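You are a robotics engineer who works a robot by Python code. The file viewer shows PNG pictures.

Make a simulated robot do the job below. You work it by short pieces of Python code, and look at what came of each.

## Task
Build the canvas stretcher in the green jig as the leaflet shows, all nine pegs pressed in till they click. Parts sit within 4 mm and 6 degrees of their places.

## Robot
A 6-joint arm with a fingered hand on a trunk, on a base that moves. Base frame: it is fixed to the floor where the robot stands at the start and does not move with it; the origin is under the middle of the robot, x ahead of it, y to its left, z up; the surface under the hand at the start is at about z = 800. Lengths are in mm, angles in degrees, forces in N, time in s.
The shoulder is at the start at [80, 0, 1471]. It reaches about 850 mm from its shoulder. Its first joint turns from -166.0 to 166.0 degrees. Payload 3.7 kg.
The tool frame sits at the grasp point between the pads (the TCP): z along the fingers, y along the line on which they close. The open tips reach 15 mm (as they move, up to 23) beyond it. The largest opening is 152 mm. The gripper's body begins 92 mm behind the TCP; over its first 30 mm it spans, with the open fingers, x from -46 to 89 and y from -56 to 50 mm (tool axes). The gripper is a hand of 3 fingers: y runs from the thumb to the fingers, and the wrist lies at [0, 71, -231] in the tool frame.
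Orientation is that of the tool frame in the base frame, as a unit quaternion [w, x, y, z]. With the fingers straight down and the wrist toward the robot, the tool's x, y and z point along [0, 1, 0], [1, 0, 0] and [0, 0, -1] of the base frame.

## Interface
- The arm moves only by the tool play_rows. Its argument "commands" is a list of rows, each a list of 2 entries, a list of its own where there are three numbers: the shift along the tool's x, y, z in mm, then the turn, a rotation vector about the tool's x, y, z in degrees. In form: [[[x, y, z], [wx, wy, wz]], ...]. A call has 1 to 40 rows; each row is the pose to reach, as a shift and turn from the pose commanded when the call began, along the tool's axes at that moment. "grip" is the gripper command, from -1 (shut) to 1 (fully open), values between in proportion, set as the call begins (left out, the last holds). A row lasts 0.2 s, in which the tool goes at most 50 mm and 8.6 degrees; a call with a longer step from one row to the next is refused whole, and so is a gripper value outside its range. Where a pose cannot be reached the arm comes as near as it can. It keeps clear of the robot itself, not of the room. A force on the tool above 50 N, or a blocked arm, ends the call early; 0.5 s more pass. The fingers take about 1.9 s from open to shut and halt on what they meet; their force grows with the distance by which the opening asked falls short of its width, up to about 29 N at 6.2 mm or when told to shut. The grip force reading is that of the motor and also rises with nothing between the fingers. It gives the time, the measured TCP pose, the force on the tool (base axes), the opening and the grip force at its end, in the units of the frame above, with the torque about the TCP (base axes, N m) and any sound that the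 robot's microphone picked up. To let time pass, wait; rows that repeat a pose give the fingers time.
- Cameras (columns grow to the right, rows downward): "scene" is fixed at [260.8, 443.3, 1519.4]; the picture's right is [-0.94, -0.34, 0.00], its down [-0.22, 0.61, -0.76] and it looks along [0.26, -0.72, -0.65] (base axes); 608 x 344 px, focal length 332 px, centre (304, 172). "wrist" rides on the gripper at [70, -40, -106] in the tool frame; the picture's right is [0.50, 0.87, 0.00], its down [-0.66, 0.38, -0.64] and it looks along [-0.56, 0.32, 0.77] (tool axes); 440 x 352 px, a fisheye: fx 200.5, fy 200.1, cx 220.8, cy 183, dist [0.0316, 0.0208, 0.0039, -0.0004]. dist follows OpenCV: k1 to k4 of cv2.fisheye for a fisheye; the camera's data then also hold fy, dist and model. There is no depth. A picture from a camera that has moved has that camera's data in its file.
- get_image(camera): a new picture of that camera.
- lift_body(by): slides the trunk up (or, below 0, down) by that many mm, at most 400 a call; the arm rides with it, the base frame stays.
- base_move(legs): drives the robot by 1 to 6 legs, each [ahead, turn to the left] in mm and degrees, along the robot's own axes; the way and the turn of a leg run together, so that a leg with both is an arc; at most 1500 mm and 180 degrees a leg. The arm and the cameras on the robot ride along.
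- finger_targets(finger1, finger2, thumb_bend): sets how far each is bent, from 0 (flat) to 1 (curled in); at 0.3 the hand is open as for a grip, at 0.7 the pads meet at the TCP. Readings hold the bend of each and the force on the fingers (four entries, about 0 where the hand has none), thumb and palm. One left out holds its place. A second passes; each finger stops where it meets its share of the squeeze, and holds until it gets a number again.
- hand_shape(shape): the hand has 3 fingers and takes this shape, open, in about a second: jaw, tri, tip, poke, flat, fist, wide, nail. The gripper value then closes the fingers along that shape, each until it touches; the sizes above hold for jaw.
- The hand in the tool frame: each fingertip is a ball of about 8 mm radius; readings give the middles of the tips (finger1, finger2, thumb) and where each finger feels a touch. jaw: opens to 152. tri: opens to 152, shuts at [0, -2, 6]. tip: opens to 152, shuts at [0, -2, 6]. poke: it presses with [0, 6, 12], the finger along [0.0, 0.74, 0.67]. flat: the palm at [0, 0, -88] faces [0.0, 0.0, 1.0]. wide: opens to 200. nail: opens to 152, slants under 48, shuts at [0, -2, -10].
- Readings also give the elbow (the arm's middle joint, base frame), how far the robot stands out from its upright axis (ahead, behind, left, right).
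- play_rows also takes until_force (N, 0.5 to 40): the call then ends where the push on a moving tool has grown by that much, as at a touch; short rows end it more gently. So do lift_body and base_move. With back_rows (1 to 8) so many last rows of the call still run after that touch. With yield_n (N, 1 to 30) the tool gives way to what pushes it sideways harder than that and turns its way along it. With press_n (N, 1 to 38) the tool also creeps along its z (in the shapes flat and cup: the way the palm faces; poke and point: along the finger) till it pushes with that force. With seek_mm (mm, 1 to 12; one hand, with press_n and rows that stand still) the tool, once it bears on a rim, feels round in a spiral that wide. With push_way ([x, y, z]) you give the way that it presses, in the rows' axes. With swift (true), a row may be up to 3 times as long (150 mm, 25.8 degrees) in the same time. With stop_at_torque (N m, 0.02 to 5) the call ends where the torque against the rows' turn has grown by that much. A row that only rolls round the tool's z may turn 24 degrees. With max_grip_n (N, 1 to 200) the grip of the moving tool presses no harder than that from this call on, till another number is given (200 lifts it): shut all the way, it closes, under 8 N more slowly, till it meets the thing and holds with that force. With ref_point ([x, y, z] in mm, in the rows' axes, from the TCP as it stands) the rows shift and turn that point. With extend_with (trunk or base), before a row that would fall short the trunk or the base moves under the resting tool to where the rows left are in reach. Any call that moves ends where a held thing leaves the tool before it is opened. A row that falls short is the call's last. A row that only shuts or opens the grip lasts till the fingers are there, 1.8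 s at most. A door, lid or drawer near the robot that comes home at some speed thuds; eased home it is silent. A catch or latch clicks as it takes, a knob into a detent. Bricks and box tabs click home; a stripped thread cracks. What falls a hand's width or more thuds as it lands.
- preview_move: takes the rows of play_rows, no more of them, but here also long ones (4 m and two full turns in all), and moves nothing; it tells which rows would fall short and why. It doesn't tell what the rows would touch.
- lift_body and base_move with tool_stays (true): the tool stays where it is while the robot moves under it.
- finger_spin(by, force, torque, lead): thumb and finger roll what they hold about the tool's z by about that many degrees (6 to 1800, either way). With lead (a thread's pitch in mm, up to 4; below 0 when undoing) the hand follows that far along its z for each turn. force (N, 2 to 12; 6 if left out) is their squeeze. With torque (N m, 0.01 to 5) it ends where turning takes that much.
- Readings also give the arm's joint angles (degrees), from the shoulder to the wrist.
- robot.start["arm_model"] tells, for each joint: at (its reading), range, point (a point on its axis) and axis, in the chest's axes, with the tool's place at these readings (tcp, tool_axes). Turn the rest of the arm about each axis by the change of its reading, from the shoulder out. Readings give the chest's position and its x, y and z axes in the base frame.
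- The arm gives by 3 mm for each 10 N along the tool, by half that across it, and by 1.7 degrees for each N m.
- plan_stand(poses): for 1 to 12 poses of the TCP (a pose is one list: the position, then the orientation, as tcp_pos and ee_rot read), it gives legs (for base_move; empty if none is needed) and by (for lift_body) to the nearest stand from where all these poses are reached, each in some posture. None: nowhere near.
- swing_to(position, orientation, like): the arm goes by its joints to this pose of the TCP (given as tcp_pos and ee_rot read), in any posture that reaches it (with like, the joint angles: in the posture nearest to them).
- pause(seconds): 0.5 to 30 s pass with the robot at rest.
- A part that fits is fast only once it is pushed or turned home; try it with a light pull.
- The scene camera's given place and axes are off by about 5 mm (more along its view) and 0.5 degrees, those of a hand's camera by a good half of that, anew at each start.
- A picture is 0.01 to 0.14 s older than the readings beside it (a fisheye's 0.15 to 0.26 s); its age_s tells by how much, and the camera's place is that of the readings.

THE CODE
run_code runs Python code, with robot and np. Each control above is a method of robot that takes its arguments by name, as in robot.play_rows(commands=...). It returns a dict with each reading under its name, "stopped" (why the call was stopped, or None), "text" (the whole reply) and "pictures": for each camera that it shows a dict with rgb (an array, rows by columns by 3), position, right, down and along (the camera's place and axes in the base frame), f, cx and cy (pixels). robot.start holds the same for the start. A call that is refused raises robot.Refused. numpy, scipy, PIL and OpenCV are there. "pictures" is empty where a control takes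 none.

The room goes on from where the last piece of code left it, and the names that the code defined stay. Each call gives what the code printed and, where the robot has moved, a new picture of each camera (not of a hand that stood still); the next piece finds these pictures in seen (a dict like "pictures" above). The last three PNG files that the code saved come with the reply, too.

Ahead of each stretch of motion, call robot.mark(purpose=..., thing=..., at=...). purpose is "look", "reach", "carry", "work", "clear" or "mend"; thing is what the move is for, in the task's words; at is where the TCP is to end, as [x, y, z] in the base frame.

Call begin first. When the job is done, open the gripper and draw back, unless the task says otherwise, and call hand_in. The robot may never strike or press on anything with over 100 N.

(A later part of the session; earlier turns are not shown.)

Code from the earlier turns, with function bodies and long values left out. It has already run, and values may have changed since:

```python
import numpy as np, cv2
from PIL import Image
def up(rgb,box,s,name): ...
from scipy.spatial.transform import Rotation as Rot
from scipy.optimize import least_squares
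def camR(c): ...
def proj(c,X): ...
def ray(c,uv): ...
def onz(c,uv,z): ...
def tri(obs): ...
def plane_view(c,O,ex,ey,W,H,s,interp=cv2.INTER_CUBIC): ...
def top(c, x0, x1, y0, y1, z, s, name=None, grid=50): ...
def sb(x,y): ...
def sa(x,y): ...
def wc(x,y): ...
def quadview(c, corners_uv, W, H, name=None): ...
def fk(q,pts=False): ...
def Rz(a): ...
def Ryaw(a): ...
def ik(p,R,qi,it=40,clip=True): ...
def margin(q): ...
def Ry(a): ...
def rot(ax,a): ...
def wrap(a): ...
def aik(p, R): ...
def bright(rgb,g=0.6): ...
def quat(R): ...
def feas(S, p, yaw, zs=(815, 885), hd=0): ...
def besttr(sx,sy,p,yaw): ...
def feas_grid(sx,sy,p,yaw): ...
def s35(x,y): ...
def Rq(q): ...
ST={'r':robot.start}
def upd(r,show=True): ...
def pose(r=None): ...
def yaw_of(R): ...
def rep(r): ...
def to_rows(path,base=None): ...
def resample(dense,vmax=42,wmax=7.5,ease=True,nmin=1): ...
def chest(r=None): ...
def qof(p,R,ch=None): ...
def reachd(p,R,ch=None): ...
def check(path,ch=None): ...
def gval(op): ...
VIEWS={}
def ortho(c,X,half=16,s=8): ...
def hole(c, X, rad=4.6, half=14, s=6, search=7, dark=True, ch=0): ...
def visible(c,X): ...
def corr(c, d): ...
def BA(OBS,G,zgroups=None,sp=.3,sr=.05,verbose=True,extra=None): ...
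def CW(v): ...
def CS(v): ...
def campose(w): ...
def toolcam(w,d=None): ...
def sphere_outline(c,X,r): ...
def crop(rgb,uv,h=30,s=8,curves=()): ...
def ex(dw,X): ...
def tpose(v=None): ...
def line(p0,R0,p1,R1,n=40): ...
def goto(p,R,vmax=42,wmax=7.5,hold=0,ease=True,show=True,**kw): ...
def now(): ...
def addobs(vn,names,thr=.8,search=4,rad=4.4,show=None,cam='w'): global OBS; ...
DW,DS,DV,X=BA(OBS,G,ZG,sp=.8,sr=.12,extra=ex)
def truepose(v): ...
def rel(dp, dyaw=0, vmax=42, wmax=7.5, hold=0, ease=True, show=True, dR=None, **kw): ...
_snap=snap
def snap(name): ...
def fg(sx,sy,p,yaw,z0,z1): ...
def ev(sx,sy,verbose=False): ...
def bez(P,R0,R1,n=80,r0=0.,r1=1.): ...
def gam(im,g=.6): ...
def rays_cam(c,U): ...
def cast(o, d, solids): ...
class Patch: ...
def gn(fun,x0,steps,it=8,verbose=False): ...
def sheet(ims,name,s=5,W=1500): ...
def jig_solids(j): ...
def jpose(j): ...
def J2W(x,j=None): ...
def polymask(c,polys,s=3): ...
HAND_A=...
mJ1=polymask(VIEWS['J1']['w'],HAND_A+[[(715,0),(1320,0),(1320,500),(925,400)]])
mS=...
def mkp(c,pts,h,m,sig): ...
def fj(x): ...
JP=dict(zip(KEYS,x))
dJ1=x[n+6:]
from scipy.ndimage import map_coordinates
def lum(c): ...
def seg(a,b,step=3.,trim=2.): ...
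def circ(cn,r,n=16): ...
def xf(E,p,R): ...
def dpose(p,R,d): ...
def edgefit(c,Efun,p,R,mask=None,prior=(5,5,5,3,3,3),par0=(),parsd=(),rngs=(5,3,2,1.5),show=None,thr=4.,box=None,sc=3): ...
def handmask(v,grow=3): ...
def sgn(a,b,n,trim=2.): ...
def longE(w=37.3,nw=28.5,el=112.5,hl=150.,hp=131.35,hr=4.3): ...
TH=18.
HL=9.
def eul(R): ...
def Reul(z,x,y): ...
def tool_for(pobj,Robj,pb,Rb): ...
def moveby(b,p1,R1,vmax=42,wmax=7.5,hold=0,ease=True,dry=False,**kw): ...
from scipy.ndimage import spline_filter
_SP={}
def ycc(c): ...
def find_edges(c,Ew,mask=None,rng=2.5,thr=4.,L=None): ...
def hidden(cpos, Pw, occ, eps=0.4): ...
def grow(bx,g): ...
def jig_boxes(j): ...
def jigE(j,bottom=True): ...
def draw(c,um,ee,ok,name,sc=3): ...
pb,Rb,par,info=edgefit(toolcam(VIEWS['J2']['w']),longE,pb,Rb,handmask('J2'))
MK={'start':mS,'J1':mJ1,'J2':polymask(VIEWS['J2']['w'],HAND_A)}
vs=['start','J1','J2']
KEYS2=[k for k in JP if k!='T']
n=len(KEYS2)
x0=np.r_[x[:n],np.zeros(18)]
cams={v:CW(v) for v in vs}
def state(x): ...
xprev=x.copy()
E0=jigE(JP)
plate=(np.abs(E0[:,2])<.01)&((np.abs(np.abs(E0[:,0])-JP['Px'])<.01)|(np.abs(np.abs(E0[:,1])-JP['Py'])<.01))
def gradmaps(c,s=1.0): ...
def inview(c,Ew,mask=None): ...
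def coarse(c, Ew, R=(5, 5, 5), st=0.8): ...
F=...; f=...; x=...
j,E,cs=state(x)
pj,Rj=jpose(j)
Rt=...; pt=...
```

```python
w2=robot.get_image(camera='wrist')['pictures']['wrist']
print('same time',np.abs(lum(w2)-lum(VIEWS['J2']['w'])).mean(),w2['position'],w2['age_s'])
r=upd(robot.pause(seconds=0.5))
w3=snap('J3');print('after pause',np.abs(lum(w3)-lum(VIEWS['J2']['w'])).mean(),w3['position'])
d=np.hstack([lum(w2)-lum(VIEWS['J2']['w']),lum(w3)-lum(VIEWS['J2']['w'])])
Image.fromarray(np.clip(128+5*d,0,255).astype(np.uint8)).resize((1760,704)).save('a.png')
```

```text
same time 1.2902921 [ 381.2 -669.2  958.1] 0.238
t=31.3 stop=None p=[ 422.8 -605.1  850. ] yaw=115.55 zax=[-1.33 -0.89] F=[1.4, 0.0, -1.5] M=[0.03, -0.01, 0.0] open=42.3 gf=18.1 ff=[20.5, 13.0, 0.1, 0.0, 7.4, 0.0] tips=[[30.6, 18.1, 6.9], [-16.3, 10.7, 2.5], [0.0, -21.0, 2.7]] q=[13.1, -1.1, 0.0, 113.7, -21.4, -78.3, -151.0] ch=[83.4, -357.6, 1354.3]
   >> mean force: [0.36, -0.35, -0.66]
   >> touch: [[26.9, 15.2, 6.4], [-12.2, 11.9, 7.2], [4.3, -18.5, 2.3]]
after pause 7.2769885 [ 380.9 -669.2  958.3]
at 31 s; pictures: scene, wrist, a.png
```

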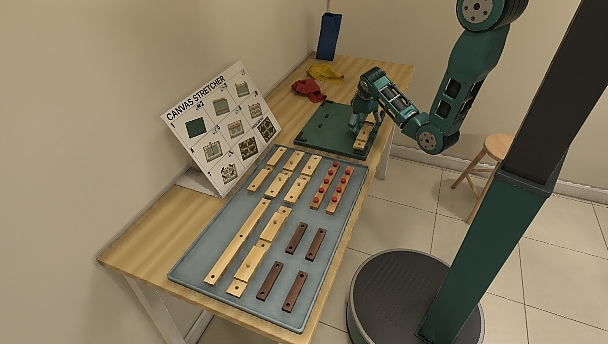

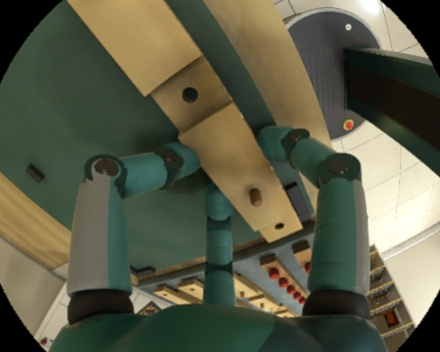

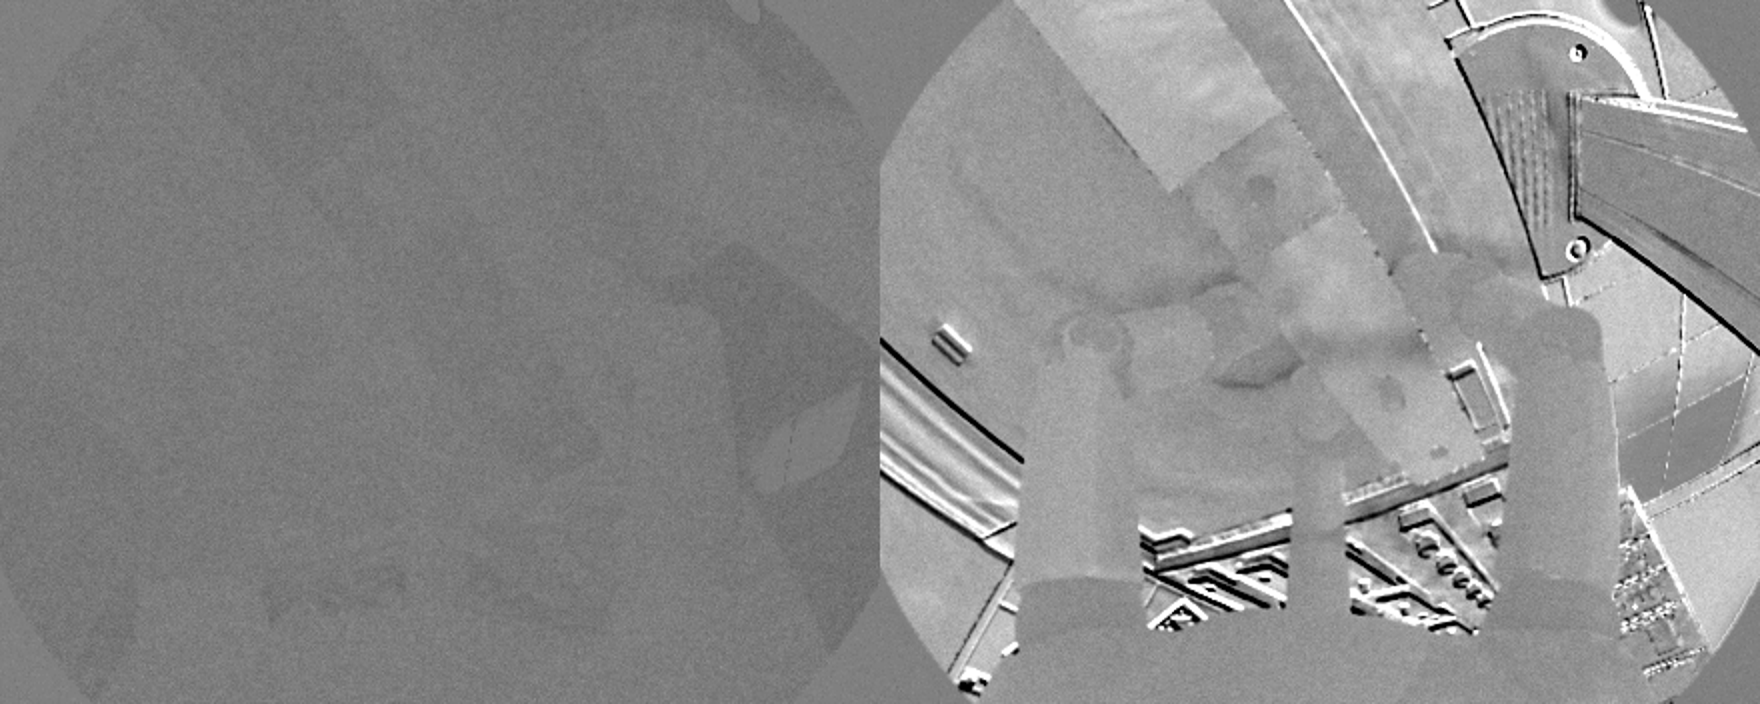

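```python
def snap(name,rest=True):
    if rest: upd(robot.pause(seconds=0.5),False)
    return _snap(name)
pb,Rb,par,info=edgefit(toolcam(VIEWS['J3']['w']),longE,pb,Rb,handmask('J3'));print(pb,eul(Ryaw(0)@Rb),info)
MK['J3']=MK['J2'];vs=['start','J1','J3'];cams['J3']=CW('J3')
x[n+12:]=0
j,E,cs=state(x);v='J3'
ok=inview(cs[v],E,MK[v])&~hidden(cs[v]['position'],E[:,:3],[(*jpose(j),grow(jig_boxes(j),-.1))])
d,sc=coarse(cs[v],E[ok]);print(v,d,sc);x[n+12:n+15]=camR(cs[v])@(-d)
for it,rng in enumerate((2,1.5,1.2,1.2)):
    j,E,cs=state(x);F={}
    for v in vs:
        u,nn,ok,st=find_edges(cs[v],E,MK[v],rng,3)
        ok&=~hidden(cs[v]['position'],E[:,:3],[(*jpose(j),grow(jig_boxes(j),-.1))])
        if v=='start': ok&=plate&(E[:,1]<-560)
        F[v]=(u,nn,ok)
    x=least_squares(f,x,loss='soft_l1',f_scale=1.5).x
j,E,cs=state(x);print({k:round(float(v),2) for k,v in j.items()});print(np.round(x[n:].reshape(3,6),2))
v='J3';um=proj(cs[v],E[:,:3]);draw(cs[v],um,((um-F[v][0])*F[v][1]).sum(1),F[v][2],'a.png')
pj,Rj=jpose(j)
for v,d in(('J1',x[n+6:n+12]),('J3',x[n+12:])):
    pt,Rt=campose(corr(VIEWS[v]['w'],d));print(pt,yaw_of(Rt),np.degrees(Rt[:2,2]),'bar in jig',Rj.T@(pt+Rt@pb-pj),eul(Rj.T@Rt@Rb))
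# short bar length from the start picture
def shortE(w=36.05,nw=29.,hl=119.6,hp=101.6,hr=4.35):
    h=w/2;E=[]
    for a in(1,-1):
        for b in(1,-1): E+=[sgn([a*h,b*14,TH],[a*h,b*hl,TH],22)]
        E+=[sgn([a*h,-9,HL],[a*h,9,HL],4),sgn([-h,a*nw/2,TH],[h,a*nw/2,TH],10),sgn([-h,a*hl,TH],[h,a*hl,TH],12),circ([0,a*hp,TH],hr,16)]
    return np.vstack(E+[circ([0,0,HL],hr,20)])
for k in('S11','S21'):
    p_,R_,par,info=edgefit(CW('start'),shortE,X[k]-[0,0,9],Rz(-2.2),None,prior=(3,3,.05,.02,.02,2),par0=(36.05,29,119.6,101.6,4.35),parsd=(1,1,3,3,1),rngs=(2,1.5,1.2));print(p_,eul(R_),info)
```

```text
[ 34.31416875 -38.36648567  16.35458877] [-117.99    1.07   -5.09] {'n': 140, 'med': 0.19, 'inl': 0.94, 'd': array([-0.01,  0.01, -0.02,  0.03,  0.03, -0.01])}
J3 [ 0.6  0.6 -1. ] 0.5725698109767515
{'cx': 511.03, 'cy': -658.04, 'a': -2.51, 'zt': 821.43, 'Px': 137.1, 'Py': 166.12, 'T': 17.32, 'Ix': 121.41, 'Iy': 151.23, 'ws': 11.01, 'hs': 5.94, 'ex': 91.9, 'ey': 110.26, 'Kx': 84.33, 'wk': 9.89, 'Ky': 39.56, 'lk': 9.97}
[[ 0.    0.    0.   -0.    0.   -0.  ]
 [ 0.28  0.82  1.27  0.09 -0.03  0.04]
 [ 1.02  0.47 -0.17  0.12 -0.32 -0.1 ]]
[ 417.22380606 -590.45255504  916.9162927 ] 115.530563547466 [-0.01727255 -0.27751143] bar in jig [-108.93119766   13.34977525   79.37074425] [ 0.05  0.79 -5.08]
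[ 423.88758607 -604.04947314  850.45566018] 115.3970076372113 [-1.09370633 -0.98519502] bar in jig [-102.08803234   -0.11878278   13.79833439] [-0.1   0.04 -4.04]
[ 545.74566095 -313.91395722  806.66432553] [-2.37 -0.    0.  ] {'n': 192, 'med': 0.07, 'inl': 0.98, 'd': array([  0.47,  -0.21,   0.  ,  -0.  ,   0.  ,  -0.17,  36.48,  29.62, 120.17, 102.03,   3.66])}
[ 610.5087552  -316.56406106  806.66386016] [-2.38 -0.    0.  ] {'n': 192, 'med': 0.08, 'inl': 1.0, 'd': array([ -0.28,  -0.03,   0.  ,  -0.  ,   0.  ,  -0.18,  36.69,  29.81, 120.36, 102.12,   3.7 ])}
at 31 s; pictures: a.png
```

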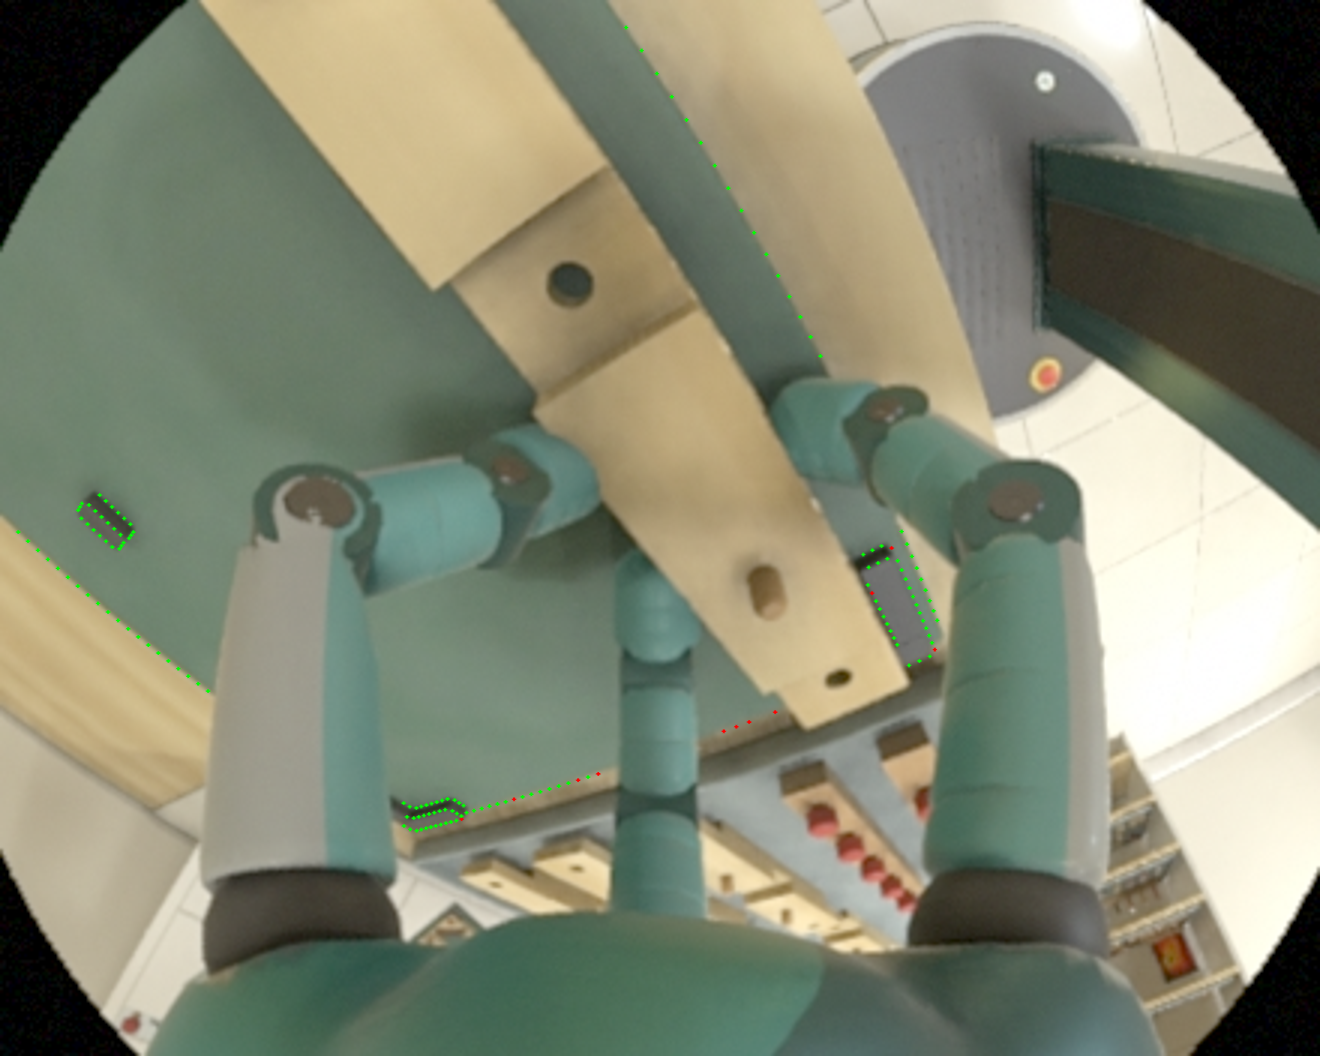

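```python
JP=j
def steps(ds,dR=None,**kw):
    # ds: list of shifts in base axes from the commanded pose
    p,R=pose();n=len(ds)
    path=[(p+np.array(d,float),R if dR is None else Rot.from_rotvec(np.array(dR)*min(1,(i+1)/max(1,min(n,3))),degrees=True).as_matrix()@R) for i,d in enumerate(ds)]
    r=upd(robot.play_rows(commands=to_rows(path,(p,R)),**kw));now();return r
r=steps([[-.1,.5,-3],[-.1,.5,-5.8],[-.15,.5,-7.6],[-.8,.5,-9],[-.8,.5,-10.6],[-.8,.5,-12.2],[-.8,.5,-13.6],[-.8,.5,-15]],dR=[0,0,.1],until_force=4)
w=snap('J4');rep(ST['r']);up(gam(w['rgb'],.75),(0,0,440,352),3,'a.png')
def locate(v,E,occ,mask,R=(4,4,4),prior=(2,2,2,.15,.15,.15),show=None,rngs=(2,1.5,1.2),thr=3):
    # camera pose of view v from known edges E (world); stores the correction in DV
    c0=corr(VIEWS[v]['w'],DW);ok=inview(c0,E,mask)&~hidden(c0['position'],E[:,:3],occ)
    d,sc=coarse(c0,E[ok],R);x=np.r_[camR(c0)@(-d),0,0,0]
    for rng in rngs:
        c=corr(c0,x);u,nn,ok,st=find_edges(c,E,mask,rng,thr);ok&=~hidden(c['position'],E[:,:3],occ)
        f=lambda x:np.r_[((proj(corr(c0,x),E[ok,:3])-u[ok])*nn[ok]).sum(1)/.3,x/np.array(prior)]
        x=least_squares(f,x,loss='soft_l1',f_scale=1.5).x
    DV[v]=x;c=corr(c0,x);um=proj(c,E[:,:3]);e=((um-u)*nn).sum(1)
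    if show: draw(c,um,e,ok,show)
    pt,Rt=truepose(v);print(v,'located',np.round(pt,1),round(yaw_of(Rt),2),np.round(np.degrees(Rt[:2,2]),2),'d',np.round(x,2),'n',ok.sum(),'inl %.2f'%(np.abs(e[ok])<.4).mean())
    return pt,Rt
def jigscene(): return xf(jigE(JP),*jpose(JP)),[(*jpose(JP),grow(jig_boxes(JP),-.1))]
DV['J1']=x[n+6:n+12];DV['J3']=x[n+12:]
pb,Rb,par,info=edgefit(toolcam(w),longE,pb,Rb,handmask('J4'));print(pb,eul(Ryaw(0)@Rb),info)
pt,Rt=locate('J4',*jigscene(),MK['J3'],show='b.png')
print('bar in jig',Rj.T@(pt+Rt@pb-pj),eul(Rj.T@Rt@Rb))
```

```text
t=33.4 stop=stopped in row 8: the force on the tool changed by as much as was asked; the commanded pose now lies on the row's line, as far along as the tool got p=[ 422.9 -604.6  839.4] yaw=115.44 zax=[-1.3 -1. ] F=[1.5, -1.0, -0.4] M=[-0.05, -0.01, -0.08] open=42.4 gf=17.6 ff=[21.1, 15.2, 0.0, 0.1, 7.5, 0.0] tips=[[30.6, 18.1, 6.9], [-16.3, 10.7, 2.5], [0.1, -20.4, 2.2]] q=[13.0, -1.7, 0.0, 112.0, -21.9, -76.2, -149.9] ch=[83.8, -357.9, 1354.3]
   >> touch: [[27.2, 15.6, 5.6], [-12.6, 12.3, 8.7], [4.0, -18.7, 2.4]]
   >> joints allow a turn about the tool's z of: [70.0, -10.0]
   >> stopped in row 8: the force on the tool changed by as much as was asked; the commanded pose now lies on the row's line, as far along as the tool got
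   cam-derived [ 424.2 -604.5  838.6] 115.35 [-1.29 -0.93]
t=33.9 stop=None p=[ 422.9 -604.4  839.4] yaw=115.44 zax=[-1.3 -1. ] F=[2.1, 0.0, -0.5] M=[-0.03, -0.03, -0.11] open=42.4 gf=18.0 ff=[21.0, 15.1, 0.0, 0.0, 7.7, 0.0] tips=[[30.6, 18.1, 6.9], [-16.3, 10.7, 2.5], [0.1, -20.4, 2.2]] q=[13.0, -1.7, 0.0, 112.0, -21.8, -76.2, -149.9] ch=[83.8, -357.8, 1354.3]
   >> mean force: [1.55, -0.56, -0.27]
   >> touch: [[27.3, 15.6, 6.5], [-11.0, 12.0, 8.0], [3.8, -18.2, 2.1]]
[ 34.64943612 -38.30501644  15.02223613] [-118.26   -0.38   -4.55] {'n': 139, 'med': 0.13, 'inl': 0.96, 'd': array([-0.21, -0.08,  1.36, -1.47,  0.53, -0.16])}
J4 located [ 423.4 -603.8  840.3] 115.23 [-1.11 -1.11] d [ 1.65  1.18 -1.22  0.07 -0.27 -0.06] n 149 inl 0.94
bar in jig [-103.05388042   -0.008529      5.0705578 ] [-0.52 -1.55 -3.5 ]
at 34 s; pictures: scene, wrist, a.png, b.png
```

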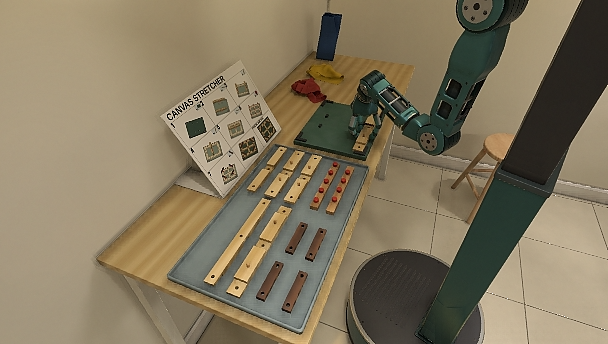

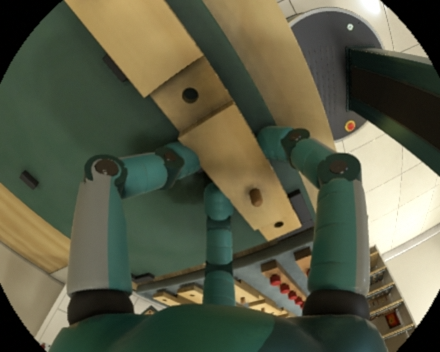

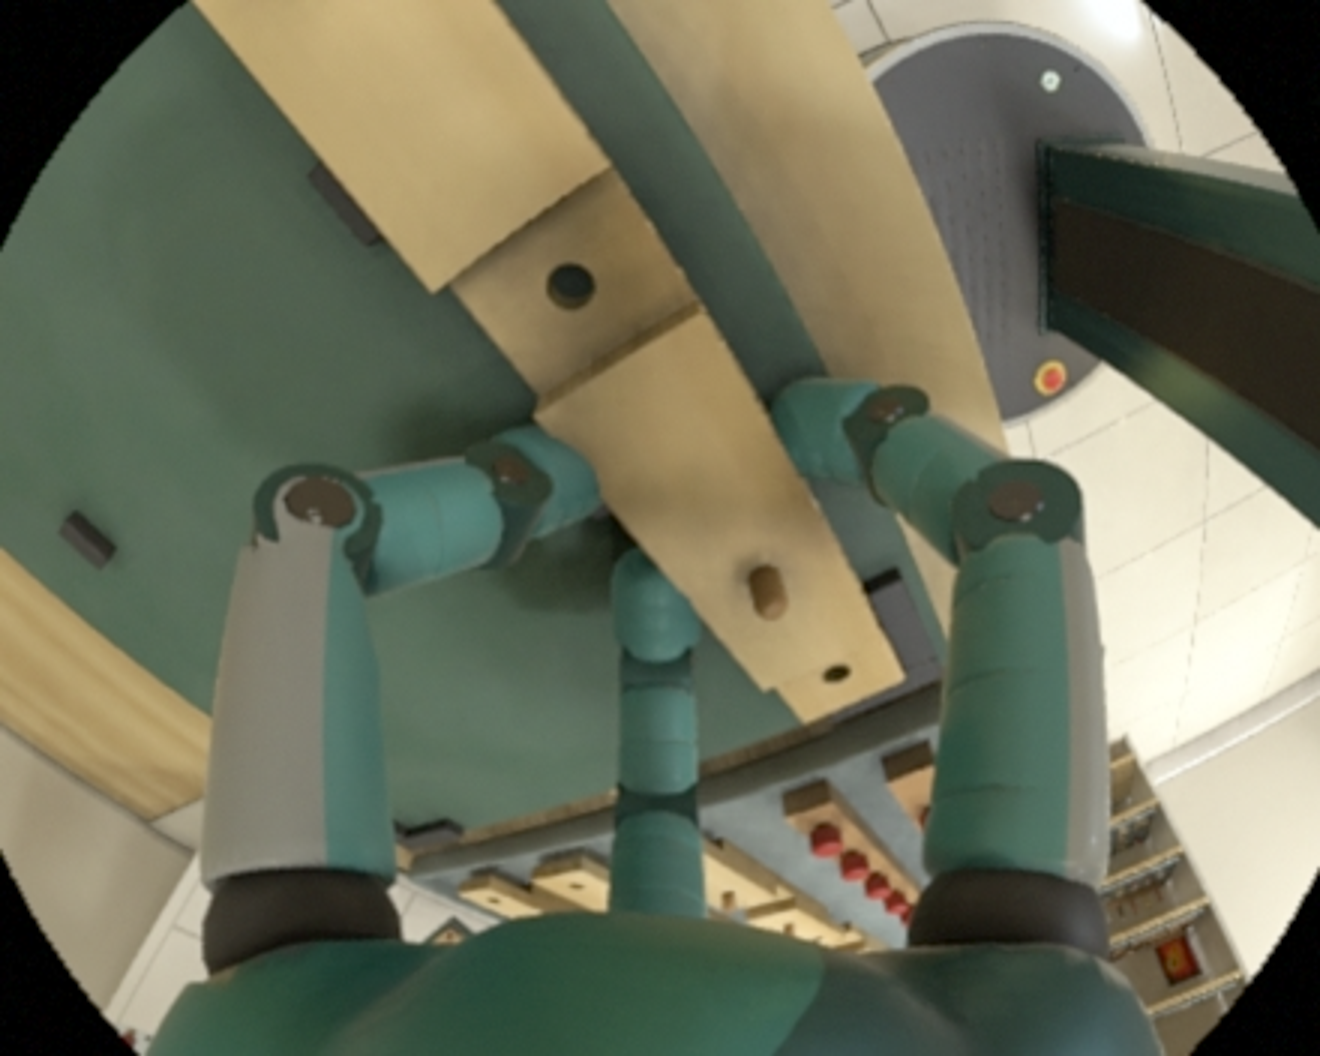

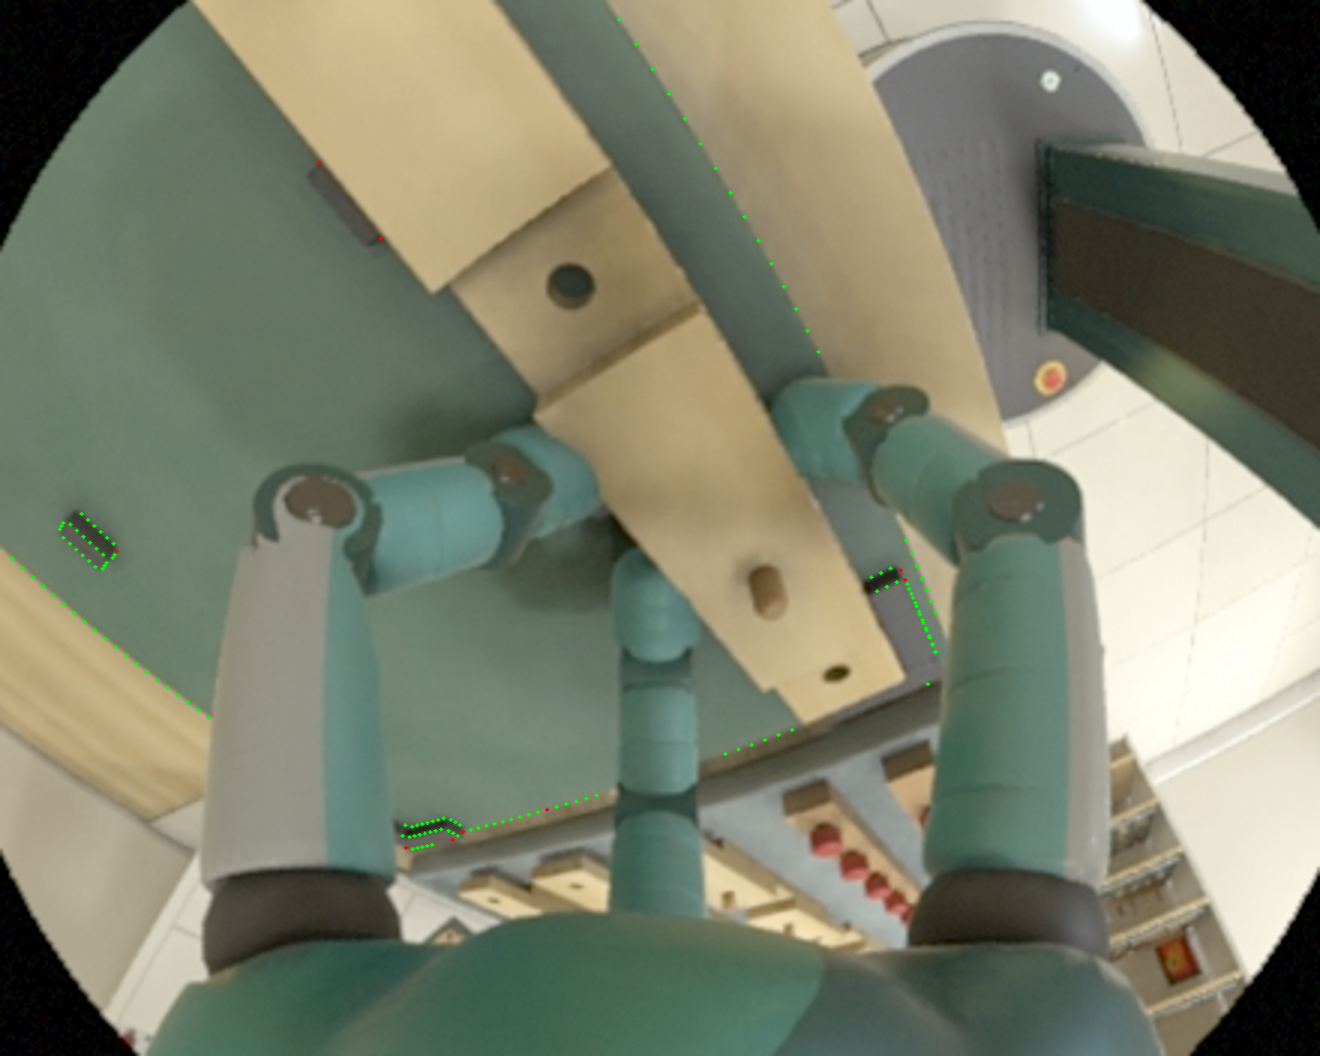

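```python
r=steps([[.6,0,.4],[1.2,0,.6]],dR=[0,0,.2])
w=snap('J5');rep(ST['r'])
def inhand(v,Ef,show=None):
    global pb,Rb
    pb,Rb,par,info=edgefit(toolcam(VIEWS[v]['w']),Ef,pb,Rb,handmask(v),show=show);print('in hand',np.round(pb,2),eul(Ryaw(0)@Rb),info['n'],info['inl'])
MK['J5']=polymask(w,HAND_A[:3]+[[(183,0),(505,0),(622,165),(706,305),(815,485),(912,683),(803,730),(590,500),(527,412),(425,293)]])
inhand('J5',longE)
pt,Rt=locate('J5',*jigscene(),MK['J5'],show='b.png')
print('bar in jig',Rj.T@(pt+Rt@pb-pj),eul(Rj.T@Rt@Rb))
up(gam(VIEWS['J5']['s']['rgb']),(330,90,400,170),12,'a.png');
```

```text
t=34.6 stop=None p=[ 423.  -604.7  839.8] yaw=115.77 zax=[-1.3 -1. ] F=[2.9, 0.1, -1.6] M=[-0.03, -0.11, -0.15] open=42.4 gf=17.9 ff=[20.8, 15.7, 0.0, 0.0, 7.3, 0.0] tips=[[30.6, 18.1, 6.9], [-16.3, 10.7, 2.5], [0.1, -20.4, 2.2]] q=[13.2, -1.7, 0.0, 112.1, -21.6, -76.1, -150.3] ch=[83.9, -357.6, 1354.3]
   >> touch: [[27.3, 14.9, 5.8], [-11.9, 11.6, 8.5], [4.2, -17.6, 1.9]]
   >> joints allow a turn about the tool's z of: [70.0, -10.0]
   cam-derived [ 422.8 -603.5  839.6] 115.61 [-1.28 -0.91]
t=35.1 stop=None p=[ 423.  -604.8  839.7] yaw=115.66 zax=[-1.27 -1.11] F=[2.4, 1.4, -0.8] M=[0.0, -0.04, -0.14] open=42.4 gf=17.9 ff=[21.0, 15.8, 0.1, 0.1, 7.4, 0.0] tips=[[30.6, 18.1, 6.9], [-16.3, 10.7, 2.5], [0.1, -20.4, 2.2]] q=[13.2, -1.7, 0.0, 112.1, -21.6, -76.0, -150.2] ch=[83.0, -357.4, 1353.0]
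   >> mean force: [2.58, 0.72, -1.1]
   >> touch: [[26.7, 16.7, 6.4], [-11.8, 12.7, 7.5], [4.5, -18.5, 3.3]]
in hand [ 34.67 -38.12  15.24] [-118.4    -0.29   -4.47] 140 0.99
J5 located [ 423.5 -603.9  840.5] 115.48 [-1.01 -1.17] d [ 0.09  0.96 -0.61  0.07 -0.34 -0.13] n 147 inl 0.95
bar in jig [-102.80721513    0.04815416    5.05910684] [-0.41 -1.51 -3.52]
at 35 s; pictures: scene, wrist, b.png, a.png
```

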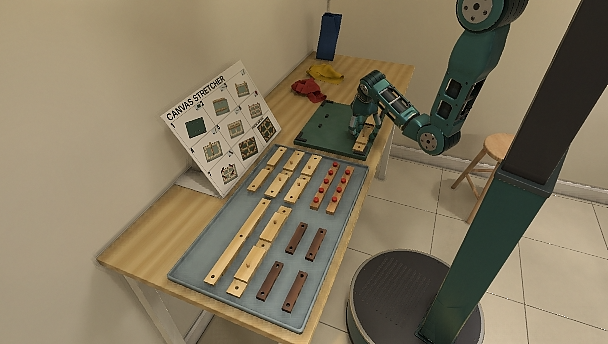

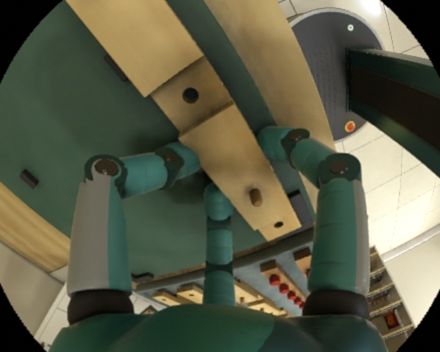

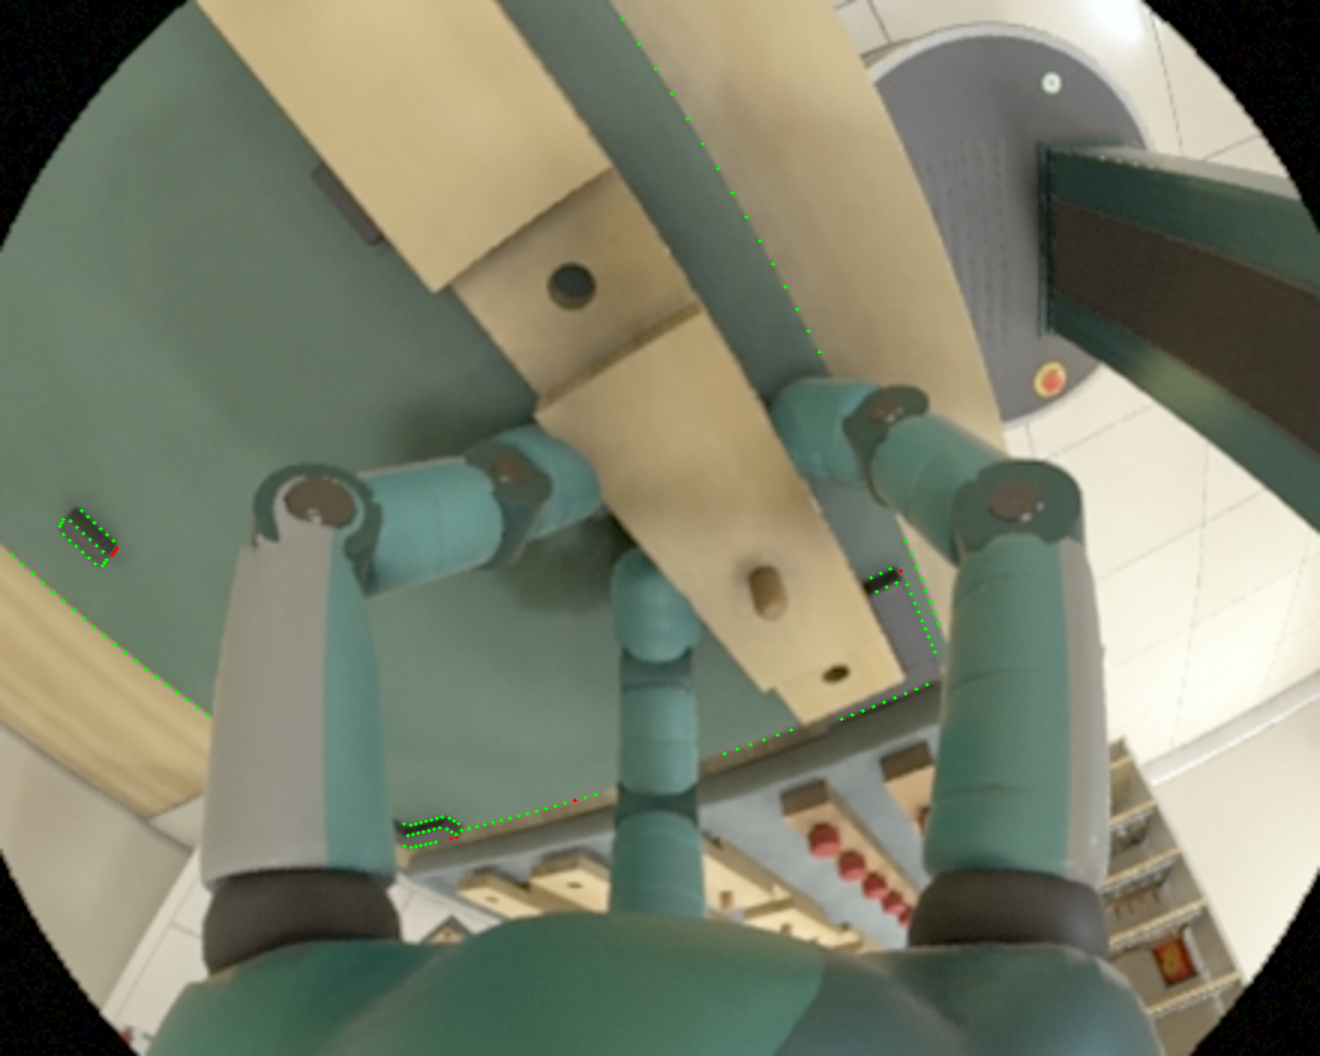

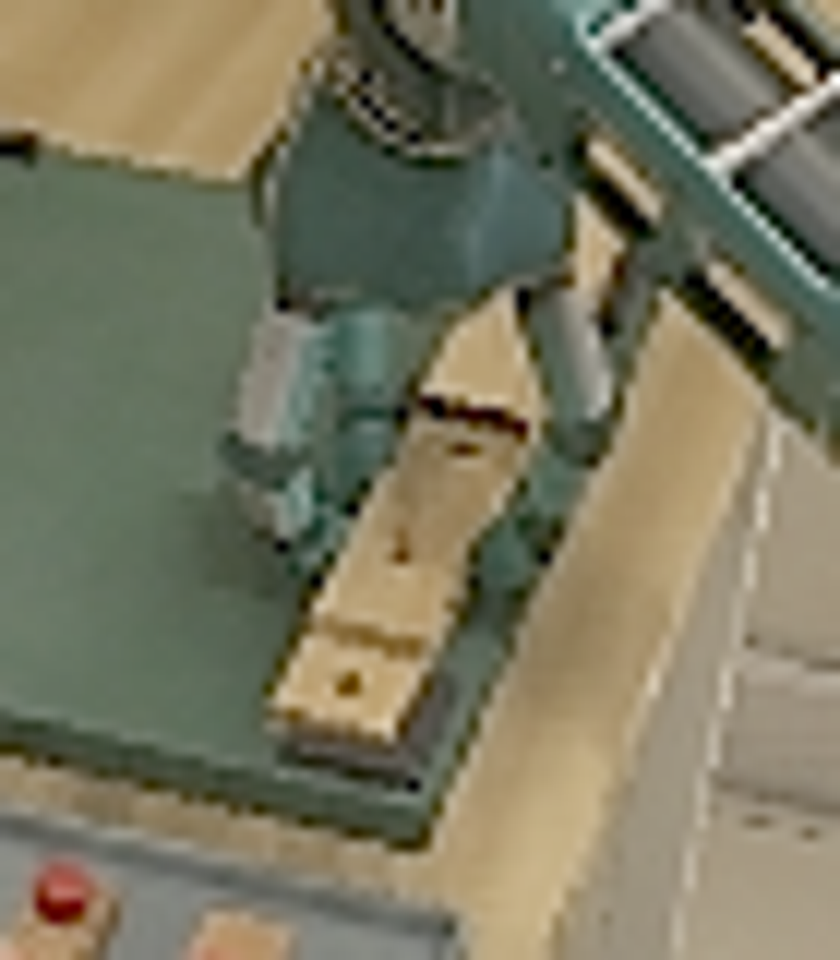

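```python
r=steps([[.8,0,0],[1.5,0,0]])
w=snap('J6');rep(ST['r'])
inhand('J6',longE)
pt,Rt=locate('J6',*jigscene(),MK['J5'])
print('bar in jig',Rj.T@(pt+Rt@pb-pj),eul(Rj.T@Rt@Rb))
```

```text
t=35.9 stop=None p=[ 424.4 -604.3  838.7] yaw=115.88 zax=[-1.3 -1. ] F=[-0.7, 0.5, -0.6] M=[0.04, -0.04, -0.01] open=41.9 gf=18.1 ff=[21.0, 13.2, 0.0, 0.0, 7.6, 0.0] tips=[[30.6, 18.1, 6.9], [-16.3, 10.7, 2.5], [0.1, -20.4, 2.2]] q=[13.1, -1.3, 0.0, 111.8, -21.6, -76.2, -150.4] ch=[82.6, -357.4, 1353.0]
   >> touch: [[26.6, 16.2, 5.1], [-12.0, 11.4, 7.9], [3.2, -18.5, 1.7]]
   >> joints allow a turn about the tool's z of: [70.0, -10.0]
   cam-derived [ 424.  -603.9  841.1] 115.87 [-1.34 -0.84]
t=36.4 stop=None p=[ 424.4 -604.3  838.4] yaw=115.88 zax=[-1.43 -0.92] F=[0.4, 0.4, -0.7] M=[0.04, -0.03, 0.0] open=41.9 gf=17.9 ff=[21.0, 13.3, 0.1, 0.1, 7.5, 0.0] tips=[[30.6, 18.1, 6.9], [-16.3, 10.7, 2.5], [0.1, -20.4, 2.2]] q=[13.1, -1.4, 0.0, 111.7, -21.5, -76.1, -150.4] ch=[82.5, -357.4, 1353.0]
   >> mean force: [-0.33, -0.25, -0.22]
   >> touch: [[27.5, 15.3, 6.4], [-12.3, 12.0, 7.3], [3.2, -18.1, 2.5]]
in hand [ 34.44 -38.34  16.2 ] [-118.05    0.71   -4.59] 139 0.94
J6 located [ 424.9 -604.7  840.8] 115.71 [-1.14 -1.07] d [-0.47  0.18  0.05  0.12 -0.32 -0.03] n 153 inl 0.94
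bar in jig [-100.89786148   -0.81209464    4.34989755] [ 0.16 -0.4  -3.5 ]
at 36 s; pictures: scene, wrist
```

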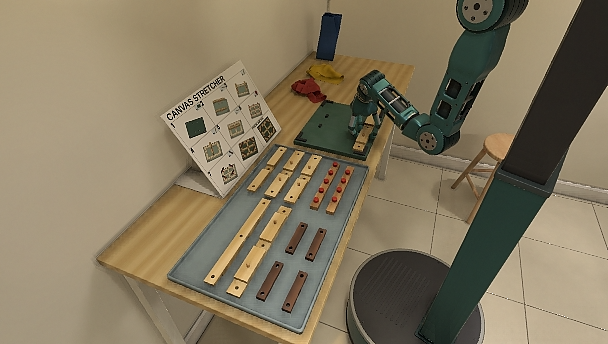

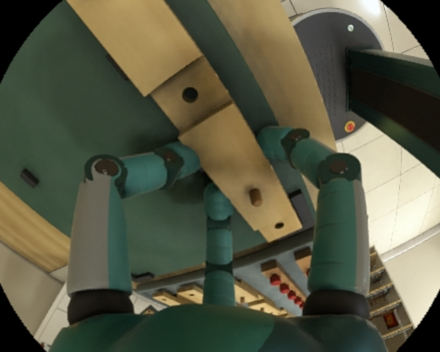

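```python
r=steps([[-.2,0,-1.5],[-.3,0,-3],[-.3,0,-4.5],[-.3,0,-6]],until_force=4)
w=snap('J7');rep(ST['r'])
inhand('J7',longE)
pt,Rt=locate('J7',*jigscene(),MK['J5'])
print('bar in jig',Rj.T@(pt+Rt@pb-pj),eul(Rj.T@Rt@Rb))
```

```text
t=37.7 stop=stopped in row 4: the force on the tool changed by as much as was asked; the commanded pose now lies on the row's line, as far along as the tool got p=[ 424.1 -605.3  839. ] yaw=116.02 zax=[-1.3  -1.01] F=[-0.6, 0.0, 1.0] M=[0.03, -0.04, -0.01] open=41.9 gf=17.7 ff=[21.3, 13.0, 0.1, 0.0, 9.4, 0.0] tips=[[30.6, 18.1, 6.9], [-16.3, 10.7, 2.5], [0.1, -20.4, 2.2]] q=[13.1, -1.4, 0.0, 111.6, -21.5, -75.8, -150.3] ch=[83.1, -357.6, 1354.5]
   >> touch: [[27.3, 16.2, 6.6], [-12.0, 12.3, 8.3], [2.4, -17.6, 4.5]]
   >> joints allow a turn about the tool's z of: [70.0, -10.0]
   >> stopped in row 4: the force on the tool changed by as much as was asked; the commanded pose now lies on the row's line, as far along as the tool got
   cam-derived [ 424.5 -604.4  838.7] 115.79 [-1.27 -0.86]
t=38.2 stop=None p=[ 424.1 -605.3  839. ] yaw=116.02 zax=[-1.3  -1.01] F=[0.1, -0.1, 1.1] M=[0.0, 0.01, -0.05] open=41.9 gf=17.4 ff=[21.2, 12.9, 0.1, 0.0, 9.5, 0.1] tips=[[30.6, 18.1, 6.9], [-16.3, 10.7, 2.5], [0.1, -20.4, 2.2]] q=[13.1, -1.4, 0.0, 111.6, -21.5, -75.9, -150.3] ch=[83.1, -357.6, 1354.5]
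   >> mean force: [-0.69, 0.23, 0.59]
   >> touch: [[26.8, 16.4, 6.0], [-12.4, 12.1, 7.5], [3.0, -17.7, 4.2]]
in hand [ 34.44 -38.31  16.16] [-118.05    0.64   -4.63] 140 0.96
J7 located [ 424.8 -604.5  839.8] 115.73 [-1.09 -1.11] d [ 0.45  0.97 -0.8   0.11 -0.28 -0.14] n 152 inl 0.94
bar in jig [-100.99657881   -0.68537661    3.46433114] [ 0.18 -0.51 -3.59]
at 38 s; pictures: scene, wrist
```

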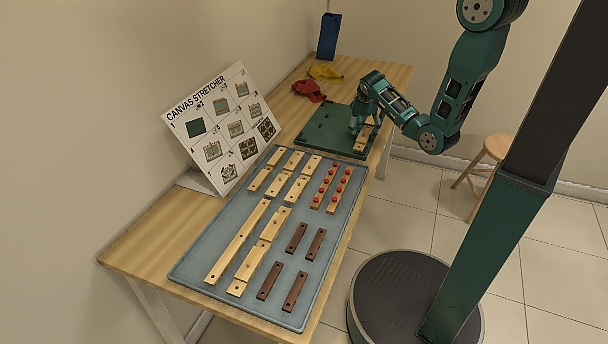

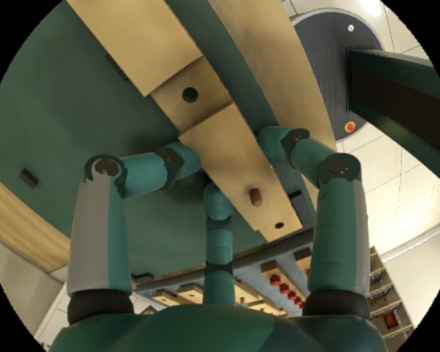

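```python
robot.mark(purpose='clear',thing='first long bar',at=[424,-605,885])
r=steps([[0,0,0],[0,0,1],[0,0,3],[0,0,6],[0,0,14],[0,0,28],[0,0,42],[0,0,48]],grip=gval(68))
w=snap('J8');rep(ST['r']);up(gam(w['rgb'],.75),(0,0,440,352),3,'a.png')
up(gam(VIEWS['J8']['s']['rgb']),(330,90,400,170),12,'b.png');
```

```text
t=40.9 stop=None p=[ 423.8 -604.   885. ] yaw=116.02 zax=[-1.3  -1.01] F=[-0.2, 0.2, -0.2] M=[0.0, 0.01, -0.03] open=68.8 gf=0.1 ff=[0.1, 0.0, 0.0, 0.1, 0.0, 0.0] tips=[[36.7, 20.6, 6.3], [-37.7, 21.0, 6.4], [0.0, -42.1, 5.7]] q=[13.1, 1.0, 0.0, 119.7, -20.9, -85.6, -154.1] ch=[83.4, -357.8, 1354.5]
   >> joints allow a turn about the tool's z of: [60.0, -10.0]
   cam-derived [ 425.1 -605.   886.5] 115.79 [-1.21 -0.88]
t=41.4 stop=None p=[ 423.8 -604.   884.9] yaw=116.02 zax=[-1.3  -1.01] F=[0.3, -0.1, 0.0] M=[-0.01, -0.03, 0.03] open=68.8 gf=0.0 ff=[0.0, 0.0, 0.0, 0.0, 0.0, 0.1] tips=[[36.7, 20.6, 6.3], [-37.7, 21.0, 6.4], [0.0, -42.1, 5.7]] q=[13.1, 1.0, 0.0, 119.6, -21.0, -85.6, -154.1] ch=[83.4, -357.7, 1354.5]
   >> mean force: [-0.12, -0.41, 0.17]
at 41 s; pictures: scene, wrist, a.png, b.png
```

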